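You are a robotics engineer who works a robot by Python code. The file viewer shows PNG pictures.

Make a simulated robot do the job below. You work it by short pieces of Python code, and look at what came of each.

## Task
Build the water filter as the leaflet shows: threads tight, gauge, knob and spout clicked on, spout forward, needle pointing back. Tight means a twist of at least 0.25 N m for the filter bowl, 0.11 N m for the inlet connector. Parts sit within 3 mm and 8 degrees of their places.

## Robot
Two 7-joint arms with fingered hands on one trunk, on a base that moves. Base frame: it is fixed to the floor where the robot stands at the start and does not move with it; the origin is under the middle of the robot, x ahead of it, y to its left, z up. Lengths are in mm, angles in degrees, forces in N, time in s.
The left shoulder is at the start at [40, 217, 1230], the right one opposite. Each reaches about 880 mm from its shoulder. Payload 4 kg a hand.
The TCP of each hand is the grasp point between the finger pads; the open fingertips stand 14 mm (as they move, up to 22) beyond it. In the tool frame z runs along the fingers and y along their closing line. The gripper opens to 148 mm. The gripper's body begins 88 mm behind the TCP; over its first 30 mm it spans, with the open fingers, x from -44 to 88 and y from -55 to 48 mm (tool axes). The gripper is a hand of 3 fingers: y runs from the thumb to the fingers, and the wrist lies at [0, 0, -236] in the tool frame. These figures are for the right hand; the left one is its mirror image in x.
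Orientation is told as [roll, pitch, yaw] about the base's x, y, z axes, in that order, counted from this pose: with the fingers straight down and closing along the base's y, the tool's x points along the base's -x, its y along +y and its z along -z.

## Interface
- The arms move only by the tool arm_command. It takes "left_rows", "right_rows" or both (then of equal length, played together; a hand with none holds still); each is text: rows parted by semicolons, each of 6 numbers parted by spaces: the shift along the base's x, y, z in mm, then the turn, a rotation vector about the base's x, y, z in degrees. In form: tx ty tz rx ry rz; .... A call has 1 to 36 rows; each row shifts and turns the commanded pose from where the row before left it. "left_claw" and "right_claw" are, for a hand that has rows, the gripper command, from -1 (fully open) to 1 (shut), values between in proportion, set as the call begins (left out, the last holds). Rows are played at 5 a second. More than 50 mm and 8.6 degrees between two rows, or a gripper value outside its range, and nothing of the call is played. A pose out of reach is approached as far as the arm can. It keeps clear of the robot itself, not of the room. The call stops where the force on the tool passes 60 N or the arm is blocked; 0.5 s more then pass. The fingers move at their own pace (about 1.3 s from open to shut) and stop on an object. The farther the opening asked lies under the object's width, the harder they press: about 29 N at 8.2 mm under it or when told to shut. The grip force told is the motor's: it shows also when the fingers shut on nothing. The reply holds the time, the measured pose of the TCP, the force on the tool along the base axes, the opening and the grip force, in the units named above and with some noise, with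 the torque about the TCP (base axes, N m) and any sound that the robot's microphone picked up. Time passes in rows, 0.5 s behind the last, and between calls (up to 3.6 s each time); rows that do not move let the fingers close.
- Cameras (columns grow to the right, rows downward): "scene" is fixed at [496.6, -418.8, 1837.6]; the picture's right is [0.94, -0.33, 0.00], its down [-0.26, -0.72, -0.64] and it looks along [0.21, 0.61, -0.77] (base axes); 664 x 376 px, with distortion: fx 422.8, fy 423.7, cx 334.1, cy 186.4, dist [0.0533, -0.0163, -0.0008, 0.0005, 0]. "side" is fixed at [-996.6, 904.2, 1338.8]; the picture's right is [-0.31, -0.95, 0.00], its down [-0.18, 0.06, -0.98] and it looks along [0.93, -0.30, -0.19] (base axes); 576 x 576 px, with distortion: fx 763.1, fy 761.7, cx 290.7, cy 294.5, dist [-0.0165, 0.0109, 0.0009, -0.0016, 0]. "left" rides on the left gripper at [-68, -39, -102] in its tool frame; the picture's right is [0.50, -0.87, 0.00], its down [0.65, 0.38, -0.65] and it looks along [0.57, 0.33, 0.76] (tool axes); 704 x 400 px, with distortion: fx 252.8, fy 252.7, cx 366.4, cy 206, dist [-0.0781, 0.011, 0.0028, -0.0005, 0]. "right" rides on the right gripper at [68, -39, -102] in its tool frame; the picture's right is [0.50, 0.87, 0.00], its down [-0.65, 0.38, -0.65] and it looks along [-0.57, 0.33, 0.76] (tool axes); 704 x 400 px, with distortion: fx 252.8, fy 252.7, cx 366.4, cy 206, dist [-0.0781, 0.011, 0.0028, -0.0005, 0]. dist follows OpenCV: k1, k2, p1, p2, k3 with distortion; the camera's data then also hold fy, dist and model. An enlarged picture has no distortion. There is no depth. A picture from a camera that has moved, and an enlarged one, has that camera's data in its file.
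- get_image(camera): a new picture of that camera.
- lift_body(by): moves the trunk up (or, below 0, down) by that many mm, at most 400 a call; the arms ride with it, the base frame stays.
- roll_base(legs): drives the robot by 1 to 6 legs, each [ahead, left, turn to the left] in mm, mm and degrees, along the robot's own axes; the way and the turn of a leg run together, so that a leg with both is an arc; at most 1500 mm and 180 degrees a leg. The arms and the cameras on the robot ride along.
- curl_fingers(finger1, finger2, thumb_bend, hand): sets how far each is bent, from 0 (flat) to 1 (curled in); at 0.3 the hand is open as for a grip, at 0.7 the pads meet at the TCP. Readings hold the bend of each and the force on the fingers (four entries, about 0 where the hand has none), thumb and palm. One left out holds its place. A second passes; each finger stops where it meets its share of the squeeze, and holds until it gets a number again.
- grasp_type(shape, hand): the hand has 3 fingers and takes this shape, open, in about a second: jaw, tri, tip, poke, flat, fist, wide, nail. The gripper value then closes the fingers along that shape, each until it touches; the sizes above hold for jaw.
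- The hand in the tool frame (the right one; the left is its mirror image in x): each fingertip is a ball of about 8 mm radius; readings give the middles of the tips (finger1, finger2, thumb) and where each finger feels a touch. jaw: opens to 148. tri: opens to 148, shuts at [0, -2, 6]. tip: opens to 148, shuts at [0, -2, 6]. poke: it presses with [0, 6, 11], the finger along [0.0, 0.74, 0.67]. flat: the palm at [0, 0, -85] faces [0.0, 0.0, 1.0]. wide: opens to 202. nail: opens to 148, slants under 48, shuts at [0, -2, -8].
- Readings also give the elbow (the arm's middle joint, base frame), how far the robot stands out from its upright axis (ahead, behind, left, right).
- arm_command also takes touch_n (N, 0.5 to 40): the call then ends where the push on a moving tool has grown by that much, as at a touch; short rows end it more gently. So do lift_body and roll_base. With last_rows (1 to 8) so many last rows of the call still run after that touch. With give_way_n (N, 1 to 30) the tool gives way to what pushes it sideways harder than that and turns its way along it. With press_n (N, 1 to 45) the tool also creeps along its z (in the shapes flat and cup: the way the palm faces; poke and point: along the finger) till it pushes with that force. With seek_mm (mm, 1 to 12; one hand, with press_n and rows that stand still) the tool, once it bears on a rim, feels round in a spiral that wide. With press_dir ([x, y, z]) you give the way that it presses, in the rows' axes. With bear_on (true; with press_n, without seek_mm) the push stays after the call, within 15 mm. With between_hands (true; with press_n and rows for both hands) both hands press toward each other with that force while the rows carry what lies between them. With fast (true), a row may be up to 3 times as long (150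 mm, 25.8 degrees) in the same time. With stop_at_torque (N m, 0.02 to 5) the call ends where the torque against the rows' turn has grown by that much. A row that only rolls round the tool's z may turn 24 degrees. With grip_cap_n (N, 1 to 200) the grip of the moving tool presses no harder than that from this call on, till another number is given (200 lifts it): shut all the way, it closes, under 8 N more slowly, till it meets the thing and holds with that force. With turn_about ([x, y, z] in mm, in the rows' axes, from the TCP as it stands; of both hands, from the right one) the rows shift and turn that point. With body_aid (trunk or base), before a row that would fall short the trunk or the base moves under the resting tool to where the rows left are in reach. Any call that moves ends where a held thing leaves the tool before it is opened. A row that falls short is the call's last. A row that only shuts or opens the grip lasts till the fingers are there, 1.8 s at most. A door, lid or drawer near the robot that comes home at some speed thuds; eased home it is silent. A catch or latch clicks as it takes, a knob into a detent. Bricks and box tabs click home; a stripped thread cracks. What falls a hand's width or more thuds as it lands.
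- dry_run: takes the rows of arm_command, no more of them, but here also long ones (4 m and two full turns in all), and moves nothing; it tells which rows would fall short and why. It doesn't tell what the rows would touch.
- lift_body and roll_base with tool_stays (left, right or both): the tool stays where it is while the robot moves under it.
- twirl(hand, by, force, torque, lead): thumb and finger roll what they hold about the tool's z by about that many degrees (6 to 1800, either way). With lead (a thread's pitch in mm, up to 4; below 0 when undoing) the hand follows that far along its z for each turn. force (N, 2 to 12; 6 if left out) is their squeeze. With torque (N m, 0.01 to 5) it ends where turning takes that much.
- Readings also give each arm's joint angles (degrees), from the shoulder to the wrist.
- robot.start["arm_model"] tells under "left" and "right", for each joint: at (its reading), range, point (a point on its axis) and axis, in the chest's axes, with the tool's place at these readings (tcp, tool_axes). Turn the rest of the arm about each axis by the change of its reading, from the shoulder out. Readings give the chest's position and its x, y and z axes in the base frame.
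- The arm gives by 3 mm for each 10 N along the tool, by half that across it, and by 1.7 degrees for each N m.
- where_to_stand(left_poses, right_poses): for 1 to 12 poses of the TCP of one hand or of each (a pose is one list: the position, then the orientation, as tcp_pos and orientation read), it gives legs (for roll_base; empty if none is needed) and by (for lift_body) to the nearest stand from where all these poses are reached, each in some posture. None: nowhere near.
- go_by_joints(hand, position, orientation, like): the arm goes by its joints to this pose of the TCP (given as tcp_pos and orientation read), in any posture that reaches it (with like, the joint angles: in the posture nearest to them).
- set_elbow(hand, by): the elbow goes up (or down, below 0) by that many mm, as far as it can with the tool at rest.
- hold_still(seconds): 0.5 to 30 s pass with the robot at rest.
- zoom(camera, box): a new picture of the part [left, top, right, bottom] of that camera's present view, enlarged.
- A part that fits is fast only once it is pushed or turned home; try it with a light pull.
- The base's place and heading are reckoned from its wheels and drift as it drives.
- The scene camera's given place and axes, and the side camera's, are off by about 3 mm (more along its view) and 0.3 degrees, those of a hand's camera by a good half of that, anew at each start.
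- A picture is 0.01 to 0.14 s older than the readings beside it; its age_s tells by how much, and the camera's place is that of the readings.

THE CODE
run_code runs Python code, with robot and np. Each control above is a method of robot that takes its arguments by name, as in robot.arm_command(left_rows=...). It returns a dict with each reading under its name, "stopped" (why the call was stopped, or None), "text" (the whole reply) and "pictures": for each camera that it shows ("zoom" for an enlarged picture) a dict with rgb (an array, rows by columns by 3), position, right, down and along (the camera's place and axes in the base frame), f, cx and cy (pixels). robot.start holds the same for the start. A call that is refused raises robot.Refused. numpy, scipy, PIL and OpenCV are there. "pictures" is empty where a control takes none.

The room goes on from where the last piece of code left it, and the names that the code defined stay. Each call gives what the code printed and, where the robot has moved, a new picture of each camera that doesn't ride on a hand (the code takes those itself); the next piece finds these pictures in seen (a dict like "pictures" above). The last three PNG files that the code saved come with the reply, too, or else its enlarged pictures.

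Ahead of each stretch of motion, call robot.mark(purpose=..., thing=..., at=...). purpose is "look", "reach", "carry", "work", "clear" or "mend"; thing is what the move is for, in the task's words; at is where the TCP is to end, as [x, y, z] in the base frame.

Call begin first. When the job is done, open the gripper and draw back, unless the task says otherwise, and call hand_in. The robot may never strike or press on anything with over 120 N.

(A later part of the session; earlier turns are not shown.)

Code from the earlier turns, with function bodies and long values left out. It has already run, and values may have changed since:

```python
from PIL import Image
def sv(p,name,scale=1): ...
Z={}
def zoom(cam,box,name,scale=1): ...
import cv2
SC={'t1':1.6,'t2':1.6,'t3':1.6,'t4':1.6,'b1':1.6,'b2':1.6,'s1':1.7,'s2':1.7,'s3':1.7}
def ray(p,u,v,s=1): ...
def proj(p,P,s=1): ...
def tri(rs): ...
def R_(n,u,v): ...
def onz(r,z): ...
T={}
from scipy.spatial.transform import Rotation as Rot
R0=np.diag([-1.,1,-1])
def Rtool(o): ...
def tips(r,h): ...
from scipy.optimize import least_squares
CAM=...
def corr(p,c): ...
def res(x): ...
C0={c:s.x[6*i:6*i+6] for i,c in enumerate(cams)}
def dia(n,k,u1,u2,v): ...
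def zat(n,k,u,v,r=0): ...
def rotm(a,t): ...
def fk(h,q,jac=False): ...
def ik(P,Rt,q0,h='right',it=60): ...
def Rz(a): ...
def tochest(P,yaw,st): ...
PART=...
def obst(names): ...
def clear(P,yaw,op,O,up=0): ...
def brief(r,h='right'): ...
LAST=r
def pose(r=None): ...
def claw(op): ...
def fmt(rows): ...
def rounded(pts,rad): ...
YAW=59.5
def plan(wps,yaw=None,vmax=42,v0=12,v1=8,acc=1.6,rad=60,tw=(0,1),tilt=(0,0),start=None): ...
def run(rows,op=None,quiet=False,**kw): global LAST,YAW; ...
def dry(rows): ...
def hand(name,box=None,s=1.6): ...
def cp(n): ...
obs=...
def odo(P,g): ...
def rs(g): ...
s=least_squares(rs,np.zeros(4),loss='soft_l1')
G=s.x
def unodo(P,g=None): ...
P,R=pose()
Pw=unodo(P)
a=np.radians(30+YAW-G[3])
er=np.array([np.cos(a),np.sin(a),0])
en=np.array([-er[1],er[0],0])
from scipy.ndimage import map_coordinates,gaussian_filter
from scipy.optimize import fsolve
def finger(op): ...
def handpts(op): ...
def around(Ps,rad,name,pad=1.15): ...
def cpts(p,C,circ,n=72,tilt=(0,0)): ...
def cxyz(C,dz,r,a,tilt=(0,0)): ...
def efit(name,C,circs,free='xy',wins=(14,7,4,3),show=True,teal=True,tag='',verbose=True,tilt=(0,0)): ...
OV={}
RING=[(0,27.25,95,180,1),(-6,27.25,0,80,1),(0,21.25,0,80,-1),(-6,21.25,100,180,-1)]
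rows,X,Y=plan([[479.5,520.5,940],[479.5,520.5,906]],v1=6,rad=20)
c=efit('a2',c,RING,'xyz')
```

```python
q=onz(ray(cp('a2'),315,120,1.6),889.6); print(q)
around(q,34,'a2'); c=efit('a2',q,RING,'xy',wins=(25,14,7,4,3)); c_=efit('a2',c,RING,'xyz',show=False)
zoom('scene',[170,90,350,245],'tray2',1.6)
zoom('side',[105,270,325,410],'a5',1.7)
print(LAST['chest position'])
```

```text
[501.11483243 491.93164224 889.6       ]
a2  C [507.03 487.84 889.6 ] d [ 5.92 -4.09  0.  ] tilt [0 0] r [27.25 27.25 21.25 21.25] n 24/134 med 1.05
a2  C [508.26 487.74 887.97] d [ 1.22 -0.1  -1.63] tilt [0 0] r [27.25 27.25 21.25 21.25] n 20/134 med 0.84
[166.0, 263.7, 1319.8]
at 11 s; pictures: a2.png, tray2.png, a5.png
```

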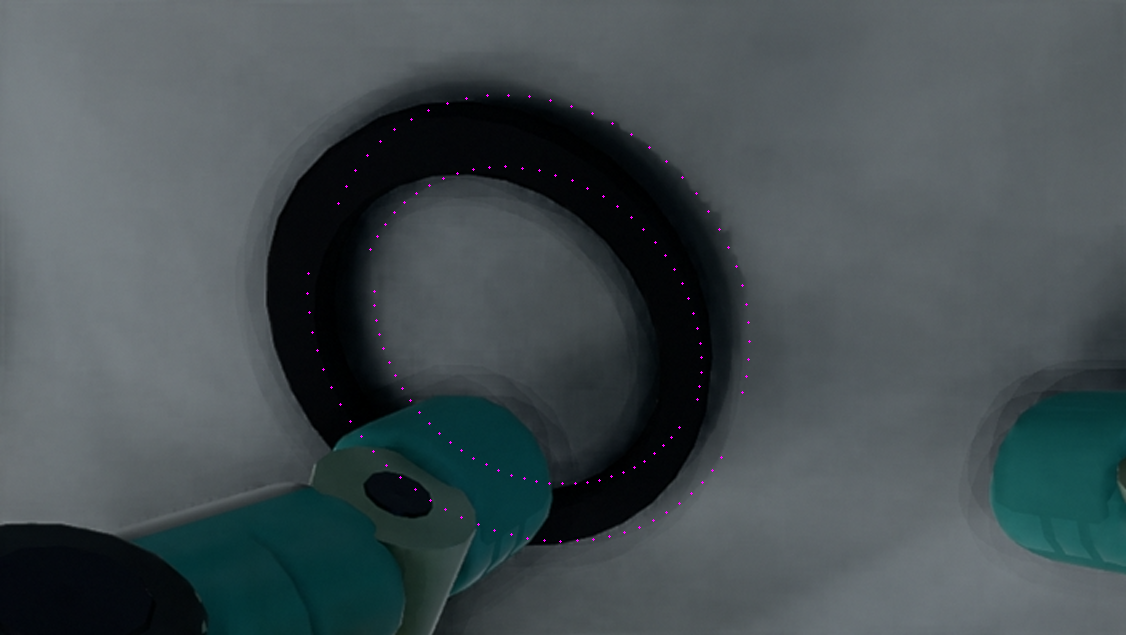

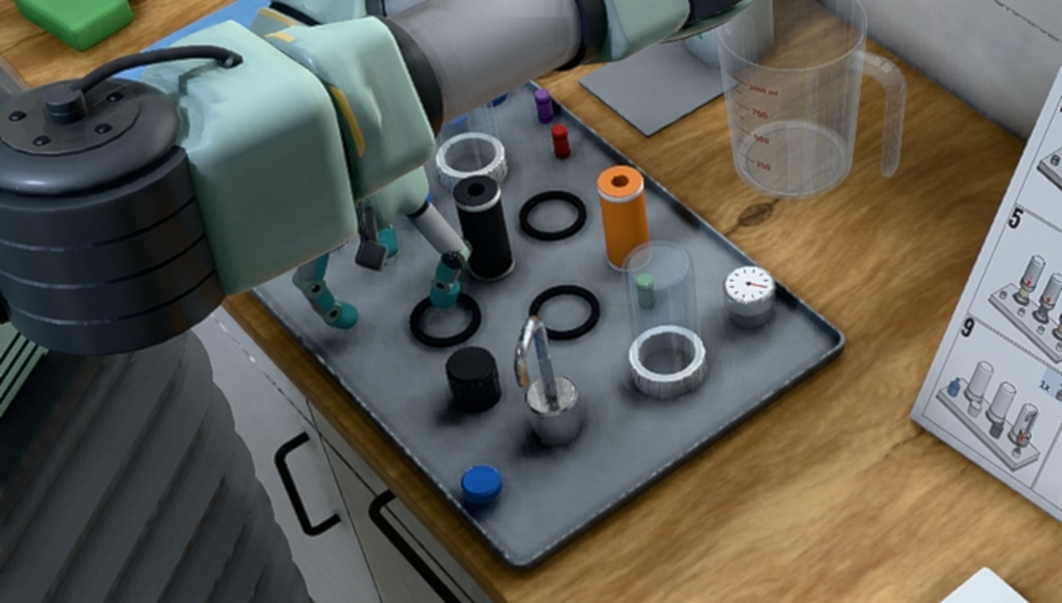

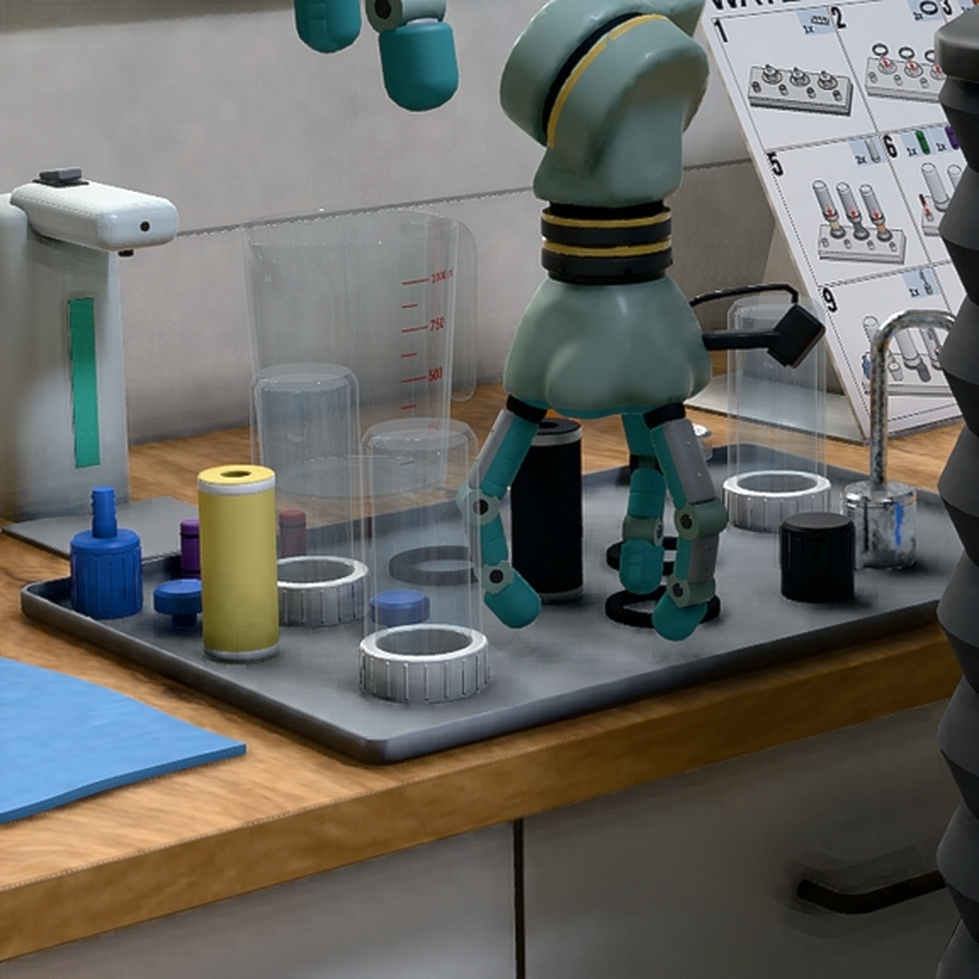

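```python
def coarse(name,C,circs,span=8,step=0.7):
    p=cp(name); im=gaussian_filter(np.asarray(p['rgb'],float),(2,2,0)); gy,gx=np.gradient(im,axis=(0,1)); best=(-1,None)
    A=[cpts(p,C,c) for c in circs]; L=np.vstack([cxyz(np.zeros(3),c[0],c[1],a) for c,a in zip(circs,A)]); L2=np.vstack([cxyz(np.zeros(3),c[0],c[1]+.1,a) for c,a in zip(circs,A)]); L3=np.vstack([cxyz(np.zeros(3),c[0],c[1],a+.01) for c,a in zip(circs,A)])
    pol=np.concatenate([np.full(len(a),c[4] if len(c)>4 else 0) for c,a in zip(circs,A)])
    uv=proj(p,C+L); tg=proj(p,C+L3)-uv; N=np.stack([tg[:,1],-tg[:,0]],1); N/=np.linalg.norm(N,axis=1)[:,None]; N*=np.sign(((proj(p,C+L2)-uv)*N).sum(1))[:,None]
    for dx in np.arange(-span,span+.01,step):
        for dy in np.arange(-span,span+.01,step):
            uv=np.round(proj(p,C+L+[dx,dy,0])).astype(int); ok=(uv[:,0]>=0)&(uv[:,1]>=0)&(uv[:,0]<im.shape[1])&(uv[:,1]<im.shape[0]); u,v=uv[ok].T
            g=gx[v,u]*N[ok,:1]+gy[v,u]*N[ok,1:]; m=np.linalg.norm(g,axis=1)*(pol[ok]*g.sum(1)>=0); sc=np.sqrt(m).sum()
            if sc>best[0]: best=(sc,C+[dx,dy,0])
    return best[1]
OV.clear(); c=efit('a2',coarse('a2',c,RING),RING,'xy',wins=(6,4,3)); c_=efit('a2',c,RING,'xyz',show=False,wins=(4,3))
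PART['ring1']=(unodo(c)[:2],27.3,890)
def scan(n,left,z,op,ys=range(0,360,10)):
    O=obst([k for k in left if k!=n]); P=np.r_[PART[n][0],z]; print(n.ljust(7),' '.join('%d:%d%s'%(y,*[(a,b[:3]+b[-1]) for a,b in [clear(P,y,op,O)]][0]) for y in ys))
LEFT=list(PART); scan('ring1',LEFT,898,66,range(40,200,8))
```

```text
a2  C [512.27 488.28 889.6 ] d [-0.06  0.04  0.  ] tilt [0 0] r [27.25 27.25 21.25 21.25] n 55/134 med 0.28
a2  C [512.21 488.23 889.79] d [-0.05 -0.05  0.19] tilt [0 0] r [27.25 27.25 21.25 21.25] n 58/134 med 0.31
ring1   40:0blkk 48:7blkk 56:13rin2 64:10rin2 72:9rin2 80:10rin2 88:12rin2 96:9blkk 104:1blkk 112:-6blkk 120:-15blkk 128:-23blkk 136:-25blkk 144:-16blkk 152:-8blkk 160:0blkk 168:7blkk 176:13rin2 184:10rin2 192:9rin2
at 11 s; pictures: a2.png
```

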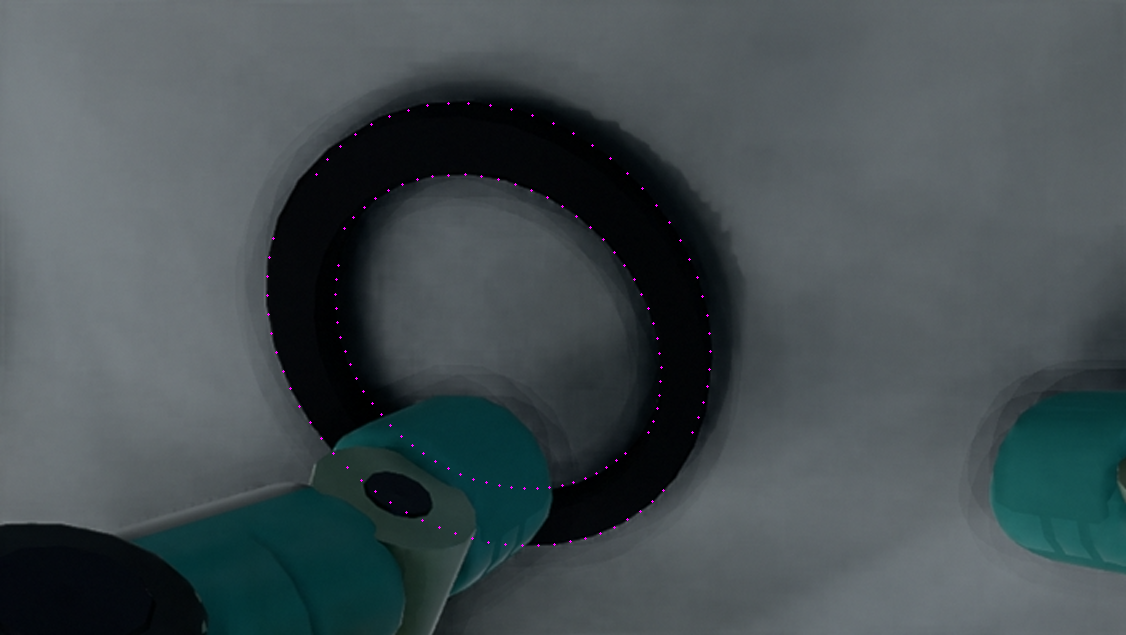

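```python
def camtool(p,r):
    P,R=pose(r); Rt=R.as_matrix()@R0; B=np.stack([p['right'],p['down'],p['along']],1); return Rt.T@(p['position']-P),Rt.T@B
for n,rd in [('r1',robot.start),('a1',Z['a1']['rd']),('a2',LAST)]:
    a,b=camtool(Z[n],rd); print(n,a.round(2),b.T.round(4).tolist())
print(Z['a2']['position'])
```

```text
r1 [  67.98  -37.6  -101.38] [[0.4996, 0.8663, 0.0025], [-0.655, 0.3796, -0.6533], [-0.5669, 0.3247, 0.7571]]
a1 [  68.92  -39.44 -101.4 ] [[0.5003, 0.8659, -0.0005], [-0.6548, 0.3781, -0.6544], [-0.5663, 0.3278, 0.7563]]
a2 [  67.75  -38.66 -101.9 ] [[0.5009, 0.8655, -0.0005], [-0.6556, 0.379, -0.6531], [-0.5652, 0.3275, 0.7572]]
[ 473.8  443.5 1010.8]
at 11 s; pictures: none, as the robot has not moved
```

```python
robot.mark(purpose='reach',thing='first seal ring',at=[512,488,898])
rows,X,Y=plan([[490,511,917],[512.3,488.3,917],[512.3,488.3,906]],yaw=68,v0=7,v1=4,rad=8,tw=(0,0.8))
r=run(rows)
around(c,34,'a2'); c=efit('a2',coarse('a2',c,RING,4),RING,'xy',wins=(6,4,3)); c_=efit('a2',c,RING,'xyz',show=False,wins=(4,3))
print(camtool(Z['a2'],LAST)[0])
```

```text
t 12.7 stop None tcp [511.7, 487.7, 905.3] [0.0, 0.2, 67.9] F [0.1, -0.4, 0.3] M [0.0, 0.0, 0.01] w 65.9 g 0.0 q [84.0, 39.2, -120.5, 121.0, -134.8, 75.4, 149.1]
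  > right joints allow a turn about the tool's z of: [60.0, -340.0]
a2  C [511.98 488.02 889.6 ] d [0.21 0.25 0.  ] tilt [0 0] r [27.25 27.25 21.25 21.25] n 82/134 med 0.74
a2  C [511.96 488.24 889.13] d [-0.02  0.22 -0.47] tilt [0 0] r [27.25 27.25 21.25 21.25] n 88/134 med 0.51
[  67.76715278  -38.38223787 -101.46406665]
at 13 s; pictures: scene, side, a2.png
```

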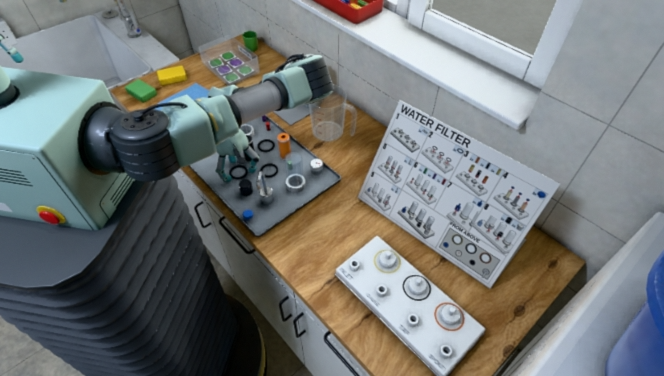

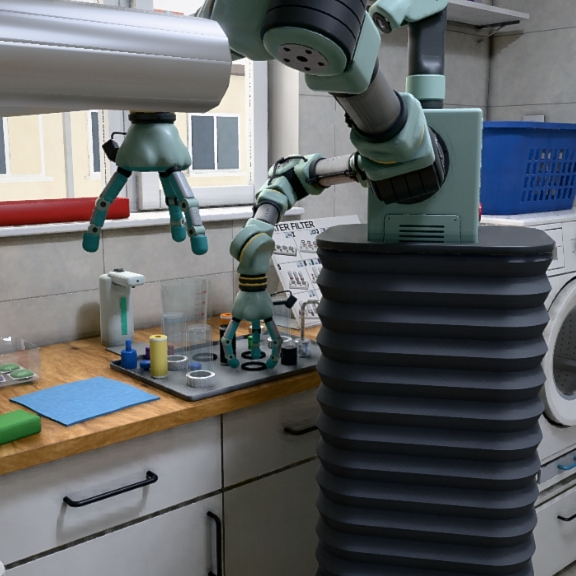

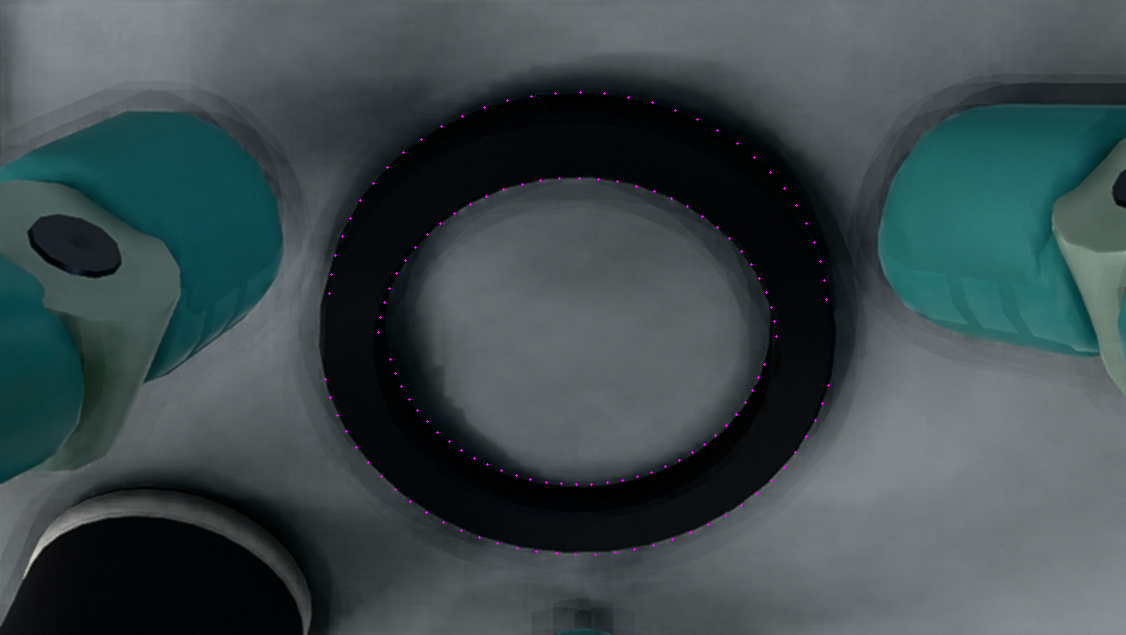

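```python
Z6=[0,0,0,0,0,0]
def fing(r=None):
    r=r or LAST; print('   tips',r['right_fingertips'],'ff',r['right_finger forces'])
r=run([[0,0,-3,0,0,0]]+[[0,0,-1.5,0,0,0]]*7,touch_n=2.5); fing()
r=run([Z6]*3,op=0,grip_cap_n=6,press_n=3); fing()
around(c,34,'a2'); c=efit('a2',c,RING,'xy',wins=(10,6,4,3))
zoom('side',[200,310,300,410],'a3',1.7)
```

```text
t 14.3 stop stopped in row 6 (right hand): the force on the tool changed by as much as was asked; the commanded pose now lies on the row's line, as far along as the tool got tcp [513.7, 487.2, 898.9] [0.1, 0.2, 67.9] F [-0.5, -0.9, 0.0] M [0.03, -0.01, 0.02] w 66.0 g 0.2 q [83.2, 39.2, -120.4, 120.2, -135.2, 75.0, 148.9]
  > right_touch: [-, [-36.0, 21.0, 15.4], -]
  > right joints allow a turn about the tool's z of: [60.0, -340.0]
  > stopped in row 6 (right hand): the force on the tool changed by as much as was asked; the commanded pose now lies on the row's line, as far along as the tool got
   tips [[34.7, 20.0, 5.5], [-36.5, 20.1, 6.0], [0.0, -40.9, 5.6]] ff [0.3, 0.7, 0.0, 0.0, 0.1, 0.0]
t 15.9 stop None tcp [512.9, 487.4, 900.8] [-0.1, 0.1, 67.8] F [1.1, 0.5, 3.2] M [0.0, -0.04, -0.02] w 46.7 g 4.9 q [83.2, 39.2, -120.4, 120.4, -135.3, 75.2, 149.0]
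  > right_mean force: [0.86, 0.76, 2.43]
  > right_touch: [[23.3, 16.8, 9.9], [-24.3, 14.9, 10.0], [-0.2, -26.2, 10.3]]
  > right joints allow a turn about the tool's z of: [60.0, -340.0]
   tips [[28.2, 17.0, 6.6], [-28.0, 15.9, 6.2], [-0.1, -29.9, 6.9]] ff [3.3, 4.0, 0.0, 0.1, 4.1, 0.1]
a2  C [510.34 487.86 889.6 ] d [-1.64 -0.16  0.  ] tilt [0 0] r [27.25 27.25 21.25 21.25] n 76/134 med 0.74
at 16 s; pictures: scene, side, a2.png, a3.png
```

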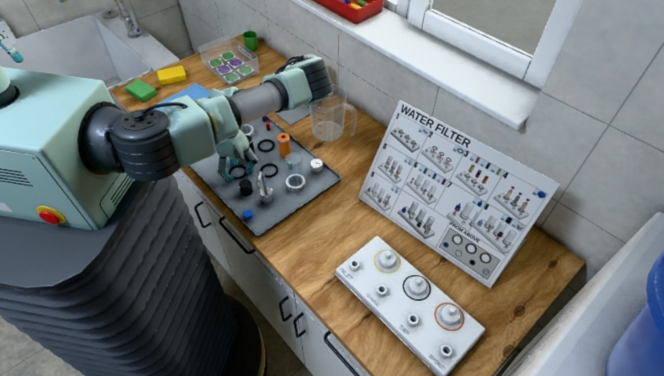

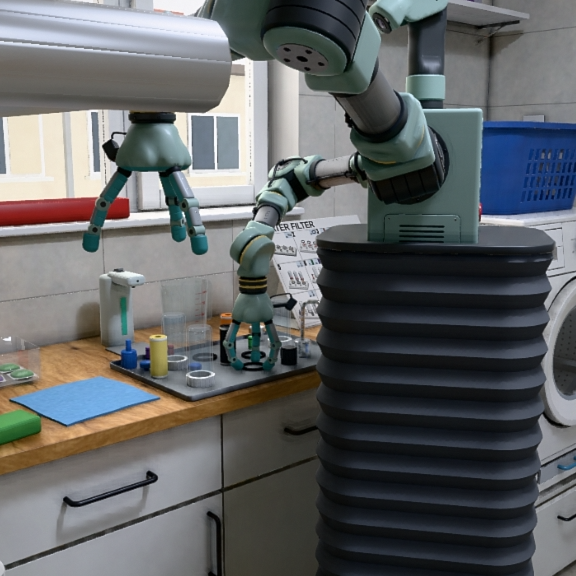

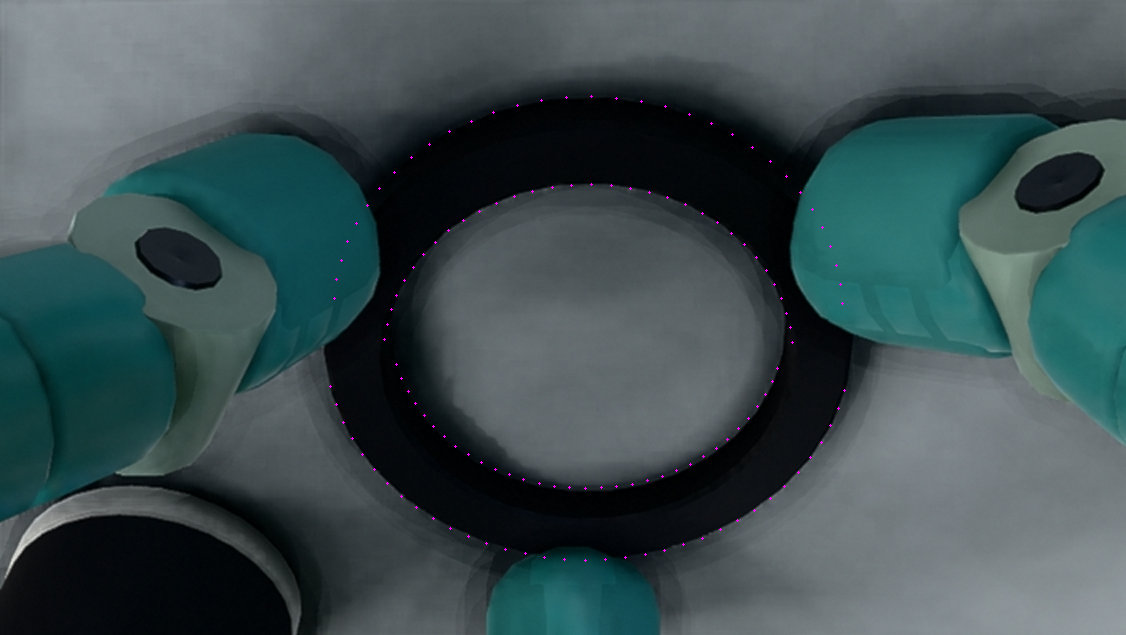

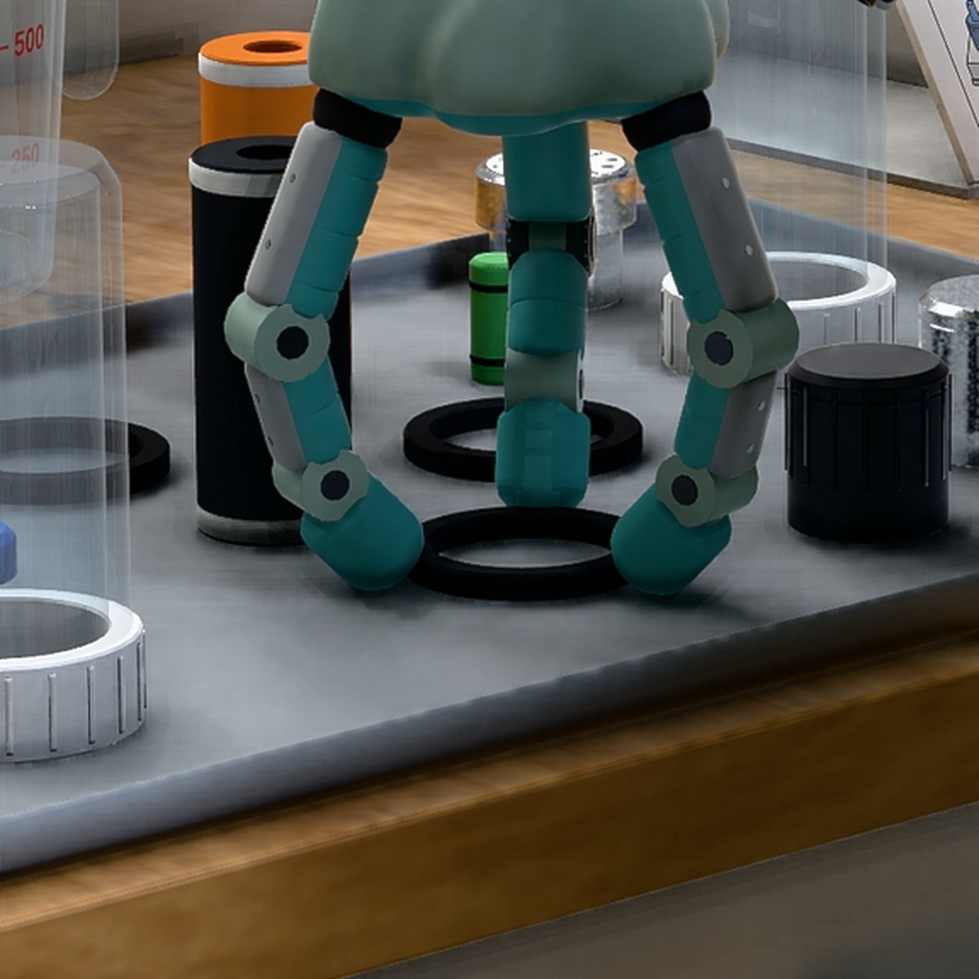

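```python
robot.mark(purpose='carry',thing='first seal ring',at=[798,45,928])
r=run([[0,0,3,0,0,0],[0,0,6,0,0,0],[0,0,8,0,0,0],[0,0,8,0,0,0]]); fing()
zoom('side',[200,310,300,410],'a3',1.7)
P,R=pose(); around(P-[0,0,11],34,'a2')
```

```text
t 17.2 stop None tcp [512.2, 485.8, 923.3] [0.0, 0.1, 67.9] F [0.2, -0.6, -0.3] M [0.03, -0.01, 0.03] w 41.7 g 6.3 q [85.9, 40.0, -119.3, 122.9, -133.5, 77.4, 148.3]
  > right_touch: [[24.0, 13.4, 13.8], [-24.4, 14.5, 13.8], [0.3, -26.7, 14.0]]
  > right joints allow a turn about the tool's z of: [60.0, -340.0]
   tips [[25.3, 14.7, 5.0], [-25.2, 14.1, 6.2], [0.0, -25.8, 5.8]] ff [3.6, 3.9, 0.1, 0.0, 3.0, 0.0]
at 17 s; pictures: scene, side, a3.png, a2.png
```

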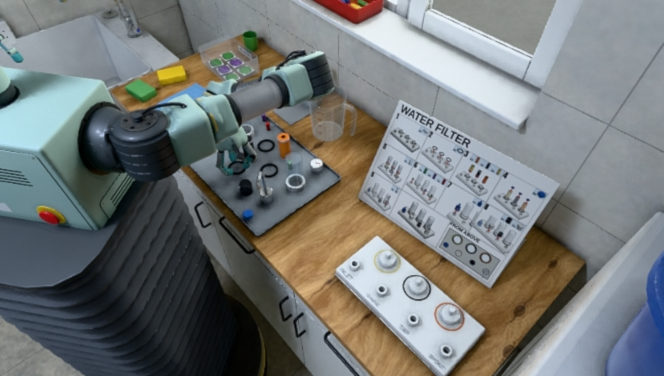

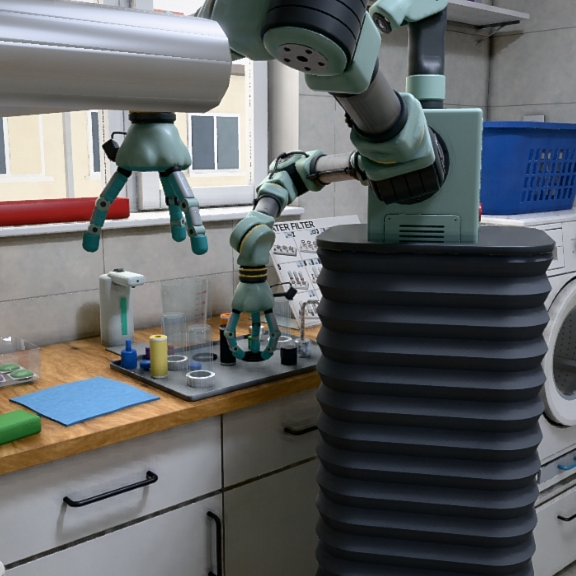

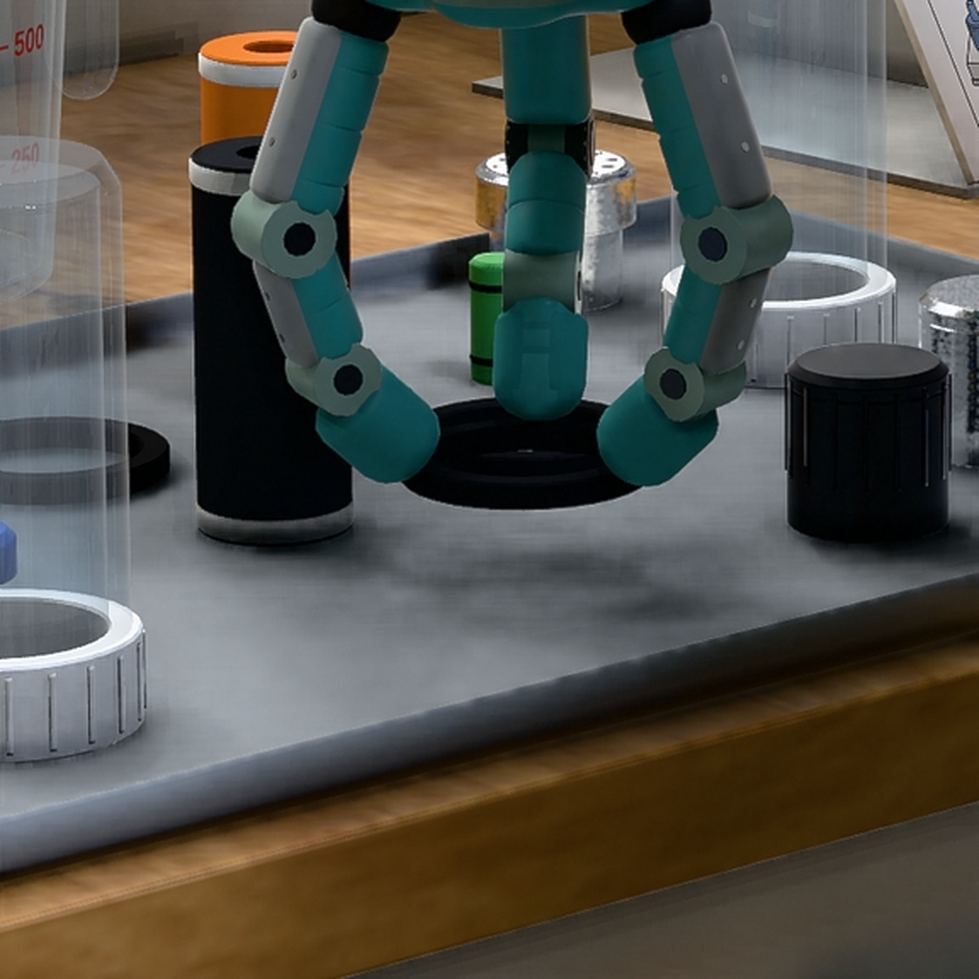

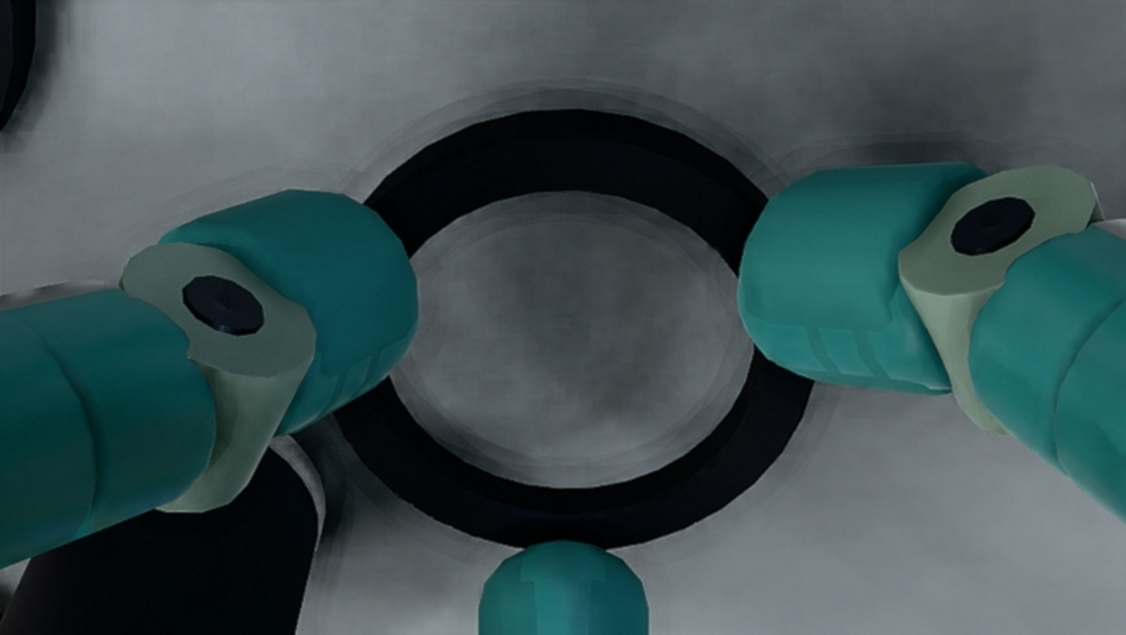

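```python
P,R=pose(); c=efit('a2',coarse('a2',P-[0,0,13],RING,4),RING,'xyz',wins=(10,6,4,3)); c=efit('a2',c,RING,'xyzab',wins=(4,3),show=False); print(c-P)
r=robot.hold_still(seconds=0.5); LAST=r; brief(r); fing(); print(r['right_touch'])
P,R=pose(); around(P-[0,0,11],34,'a4'); c=efit('a4',c,RING,'xyzab',wins=(10,6,4,3)); print(c-P)
```

```text
a2  C [512.32 488.17 909.24] d [-0.08  0.77 -1.06] tilt [0 0] r [27.25 27.25 21.25 21.25] n 69/134 med 0.74
a2  C [512.28 488.47 908.77] d [-0.03  0.3  -0.46] tilt [1.1 0.6] r [27.25 27.25 21.25 21.25] n 82/134 med 0.41
[  0.08471074   2.67336317 -14.52775597]
t 17.7 stop None tcp [512.4, 485.7, 923.4] [0.0, 0.1, 67.9] F [0.7, 0.6, -0.2] M [-0.02, -0.01, 0.0] w 41.7 g 6.1 q [85.9, 40.1, -119.3, 122.9, -133.4, 77.4, 148.2]
   tips [[25.3, 14.7, 5.0], [-25.2, 14.1, 6.2], [0.0, -25.8, 5.8]] ff [3.6, 3.9, 0.1, 0.0, 2.9, 0.0]
[[24.5, 12.6, 14.2], [-23.0, 13.6, 14.0], [0.4, -27.5, 14.6]]
a4  C [512.5  488.44 908.84] d [ 0.21 -0.03  0.07] tilt [1.  0.6] r [27.25 27.25 21.25 21.25] n 81/134 med 0.38
[  0.09752668   2.74067135 -14.55716778]
at 18 s; pictures: scene, side, a2.png, a4.png
```

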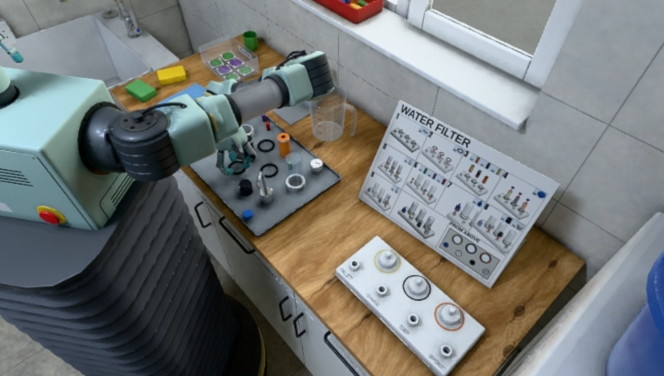

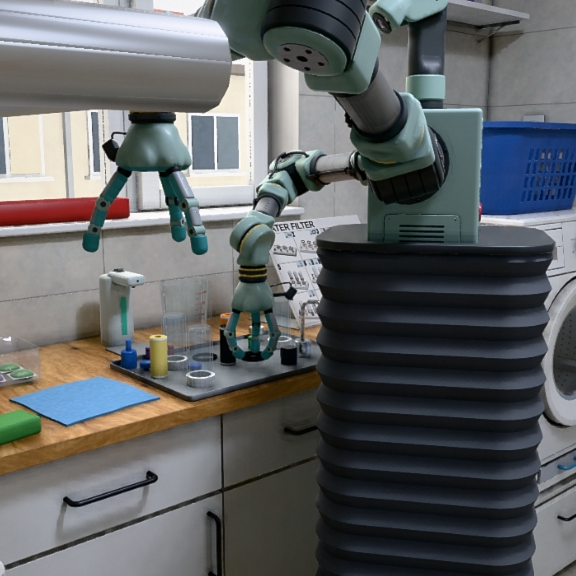

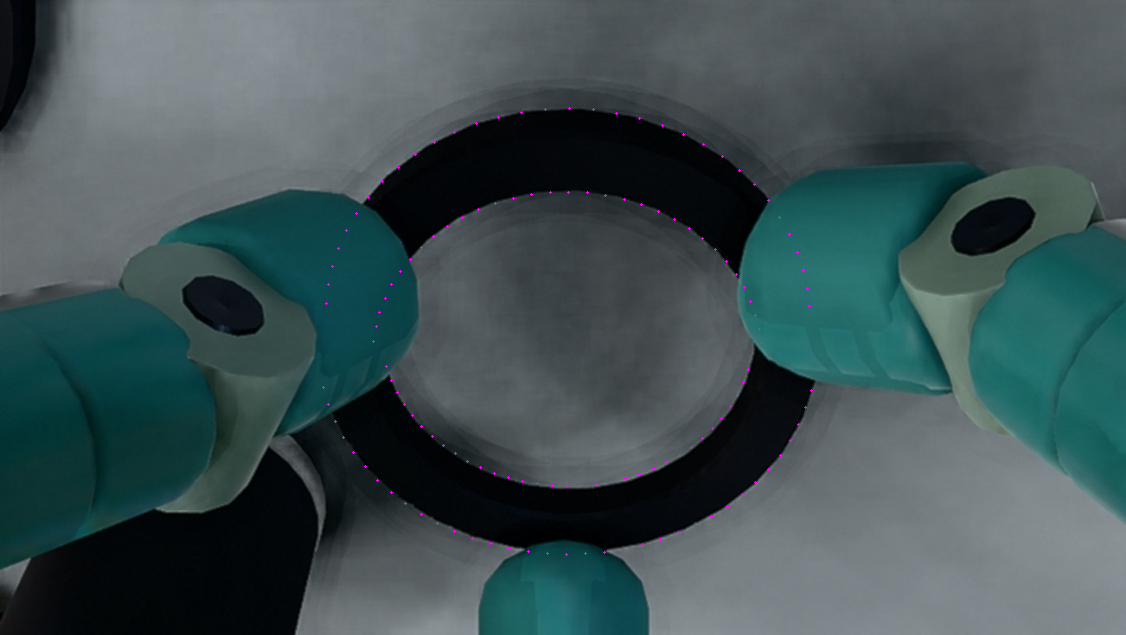

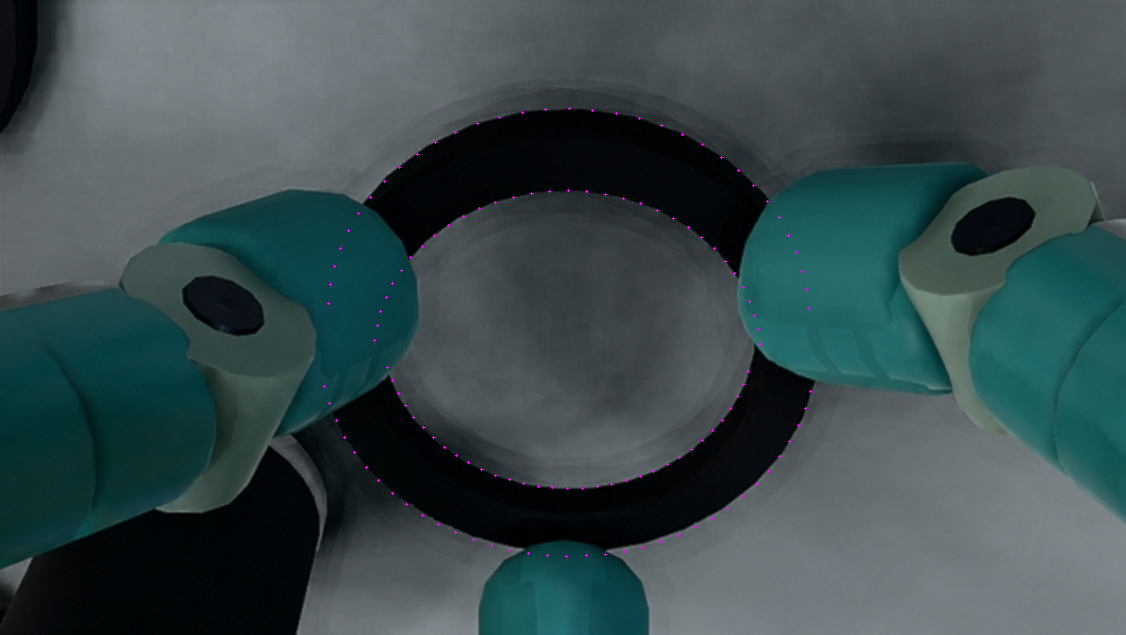

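```python
M={k:odo(T[k],G) for k in ['bossY','bossK','bossO','inlet','gport','tap','sport']}
print({k:v.round(1) for k,v in M.items()})
P,R=pose(); tg=M['bossY']
rows,X,Y=plan([[P[0],P[1],1065],[680,260,1065],[tg[0],tg[1],1030],[tg[0],tg[1],982]],yaw=15,vmax=36,v0=8,v1=7,acc=1.4,rad=[70,100,40],tw=(0.2,0.95)); print(len(rows)); dry(rows)
```

```text
{'bossY': array([797.7,  45. , 930.8]), 'bossK': array([834. , -42.5, 930.4]), 'bossO': array([ 870. , -129.1,  931.3]), 'inlet': array([715.1,  57. , 929.7]), 'gport': array([749.5, -26.1, 930.1]), 'tap': array([ 785.8, -113.4,  930.3]), 'sport': array([ 820.2, -196.2,  930.8])}
25
dry: every row is in reach
right fingertips at the last pose, as now bent (base frame): [[770.0, 54.0, 977.0], [818.0, 66.0, 976.0], [804.0, 21.0, 977.0]]
at 18 s; pictures: scene, side
```

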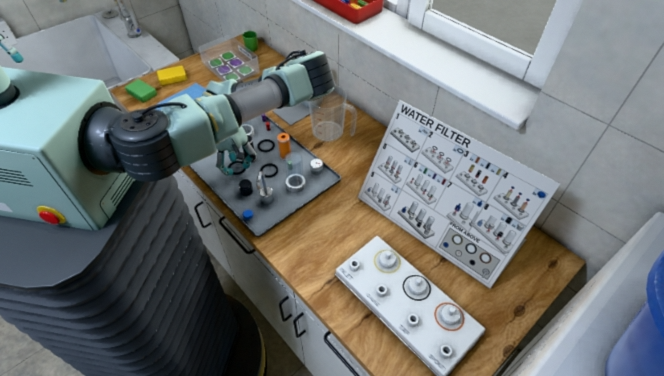

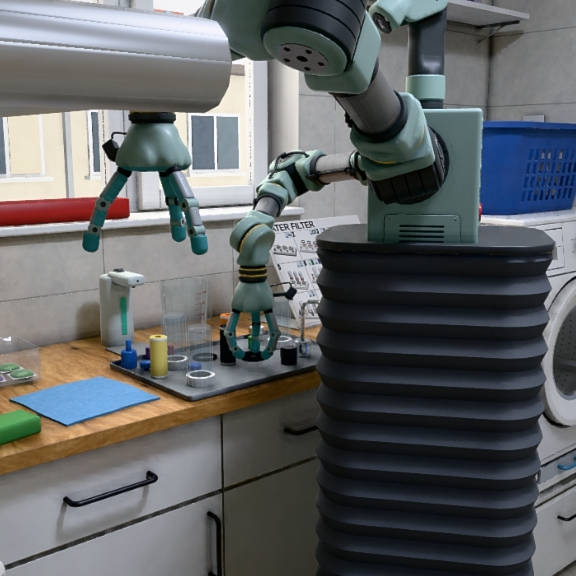

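```python
MOB=[]  # things built on the base: x,y,r,top,name (odometry frame)
def Oall(skip=()):
    O=[]
    for x,y,r,top,n in obst([k for k in LEFT if k not in skip]):
        p=odo([x,y,top],G); O.append((p[0],p[1],r,p[2],n))
    for k in ['bossY','bossK','bossO']: O+= [(M[k][0],M[k][1],20.6,931,k),(M[k][0],M[k][1],6,949,k+'pin')]
    for k in ['inlet','gport','tap','sport']: O.append((M[k][0],M[k][1],12,931,k))
    return [o for o in O+MOB if o[4] not in skip]
def pathclear(X,Y,op,held=None,skip=()):
    O=Oall(skip); best=(999,'',0); bh=(999,'',0)
    for i in range(len(X)-1):
        for t in (0.34,0.67,1):
            P=X[i]*(1-t)+X[i+1]*t; y=Y[i]*(1-t)+Y[i+1]*t; o=op(i+t) if callable(op) else op; d,n=clear(P,y,o,O)
            if d<best[0]: best=(round(d,1),n,i)
            if held:
                for x,yy,r,top,n in O:
                    dr=np.hypot(P[0]-x,P[1]-yy)-r-held[0]; dz=P[2]-held[1]-top; d=np.hypot(max(dr,0),max(dz,0)) if max(dr,dz)>0 else max(dr,dz)
                    if d<bh[0]: bh=(round(d,1),n,i)
    print('clear: hand',best,'held',bh,'rows',len(X)-1); return min(best[0],bh[0])
LEFT.remove('ring1')
if pathclear(X,Y,42,(27.3,21))>5:
    r=run(rows); fing(); print(r['right_elbow'])
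    hand('a1'); around([M['bossY']-[0,0,18],pose()[0]-[0,0,14]],34,'a2')
```

```text
clear: hand (np.float64(23.8), 'blk', 3) held (np.float64(12.0), 'bossYpin', 24) rows 25
t 23.9 stop None tcp [798.3, 46.0, 980.4] [0.1, -0.3, 14.9] F [-0.8, 0.4, 0.2] M [0.01, -0.02, 0.0] w 41.7 g 6.6 q [114.1, 123.6, -115.6, 101.8, -137.3, 105.6, 82.6]
  > right_touch: [[24.2, 12.2, 13.8], [-24.1, 13.4, 14.0], [-0.8, -28.0, 13.8]]
  > right joints allow a turn about the tool's z of: [110.0, -270.0]
   tips [[25.3, 14.7, 5.0], [-25.2, 14.1, 6.2], [0.0, -25.8, 5.8]] ff [3.3, 3.8, 0.0, 0.1, 3.1, 0.1]
[568.2, -113.7, 1237.4]
at 24 s; pictures: scene, side, a1.png, a2.png
```

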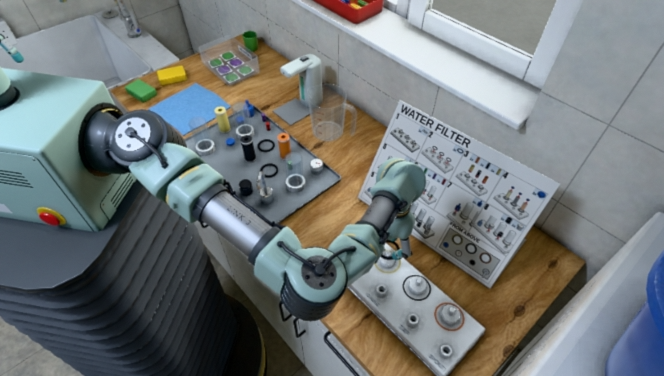

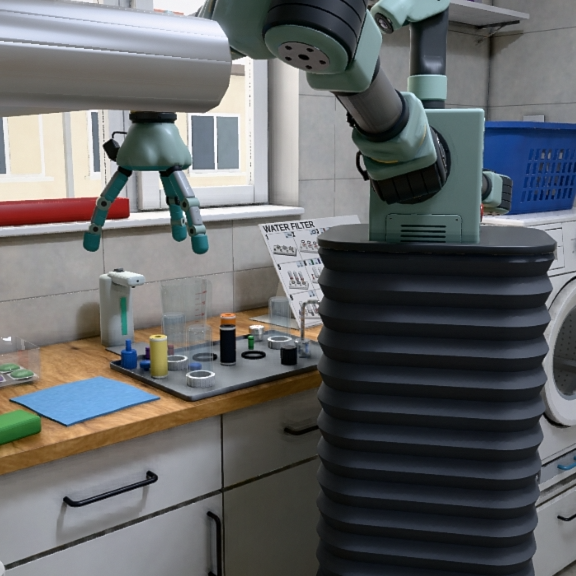

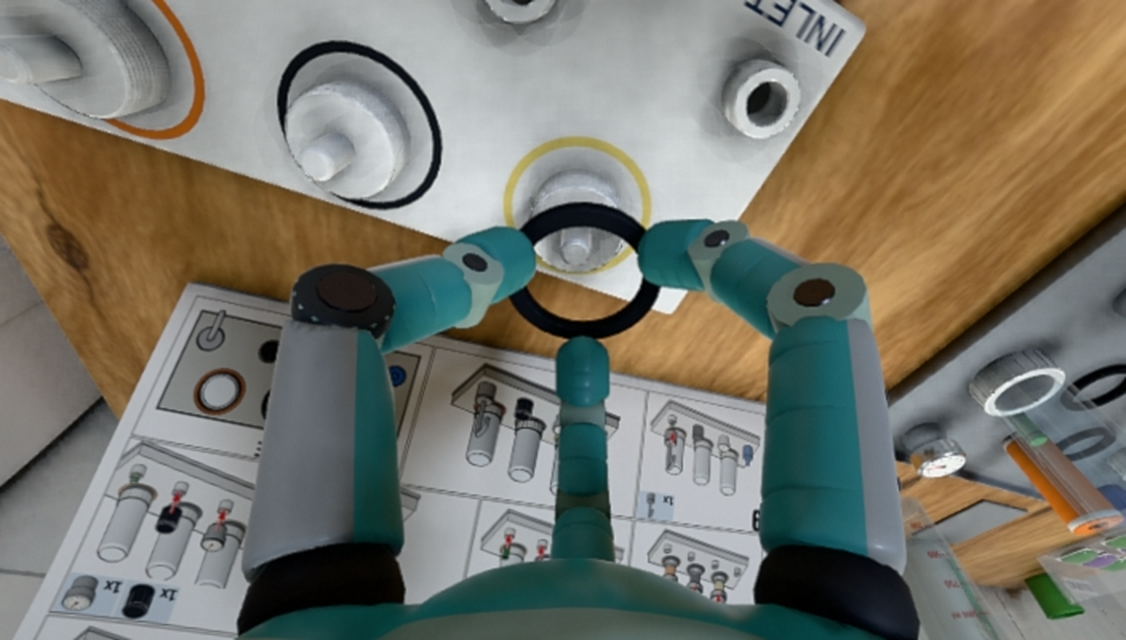

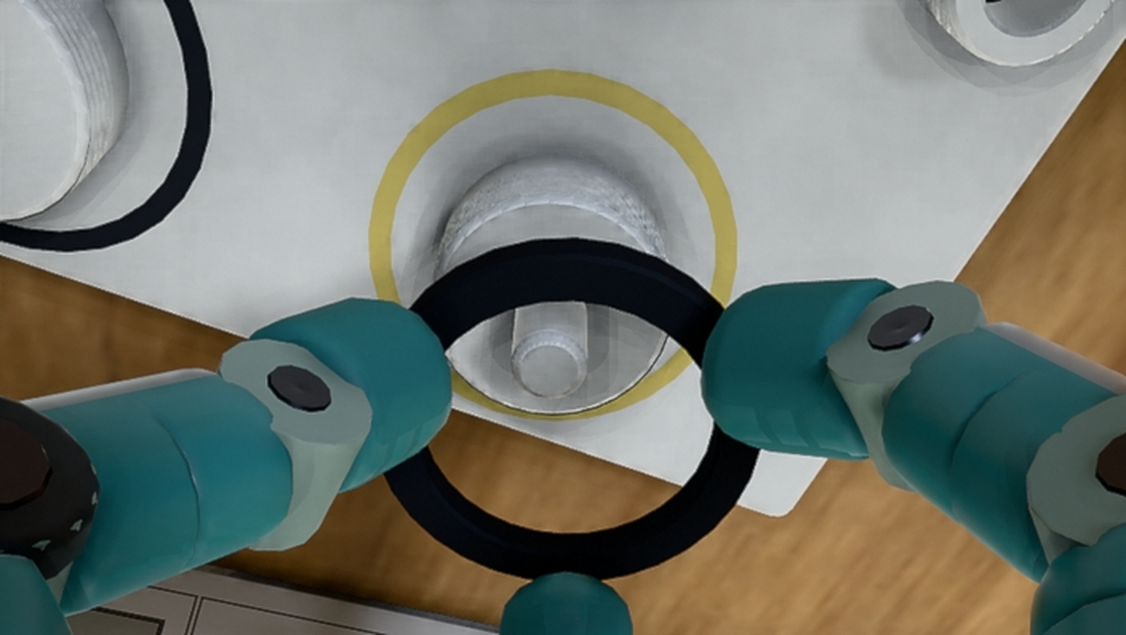

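```python
PAINT=[(0,33,0,120,1),(0,29,0,120,-1)]
zM=912.0
def fitpaint(k,name,free='xyr',hi=120):
    C=np.r_[M[k][:2],zM]; pc=[(0,PAINT[0][1],0,hi,1),(0,PAINT[1][1],0,hi,-1)]
    return efit(name,coarse(name,C,pc,5),pc,free,wins=(10,6,4,3),tag=k)
OV.clear()
cy=fitpaint('bossY','a2',hi=100)
P,R=pose(); ch=efit('a2',P+[1,2,-14.5],RING,'xyzab',wins=(14,10,6,4,3),tag='held'); print(ch-P)
around(np.r_[M['bossK'][:2],zM],36,'a4'); ck=fitpaint('bossK','a4')
around(M['inlet'],16,'a5'); PORT=[(0,7.5,0,180,0),(0,12,100,180,0)]
ci=efit('a5',coarse('a5',M['inlet'],PORT,4),PORT,'xyr',wins=(10,6,4,3))
print(np.linalg.norm(cy-ck))
```

```text
a2 bossY C [800.91  44.91 912.  ] d [0.54 0.66 0.  ] tilt [0 0] r [33.39 29.46] n 80/82 med 0.20
a2 held C [799.43  47.4  966.98] d [ 0.13 -0.6   1.08] tilt [ 1.7 -1. ] r [27.25 27.25 21.25 21.25] n 79/134 med 0.40
[  1.13294196   1.40011317 -13.41710561]
a4 bossK C [837.45 -42.85 912.  ] d [ 0.7  -0.27  0.  ] tilt [0 0] r [33.33 29.5 ] n 98/98 med 0.24
a5  C [717.89  57.3  929.74] d [-0.21  0.1   0.  ] tilt [0 0] r [ 7.68 11.34] n 77/105 med 0.40
95.06642801737478
at 24 s; pictures: a2.png, a4.png, a5.png
```

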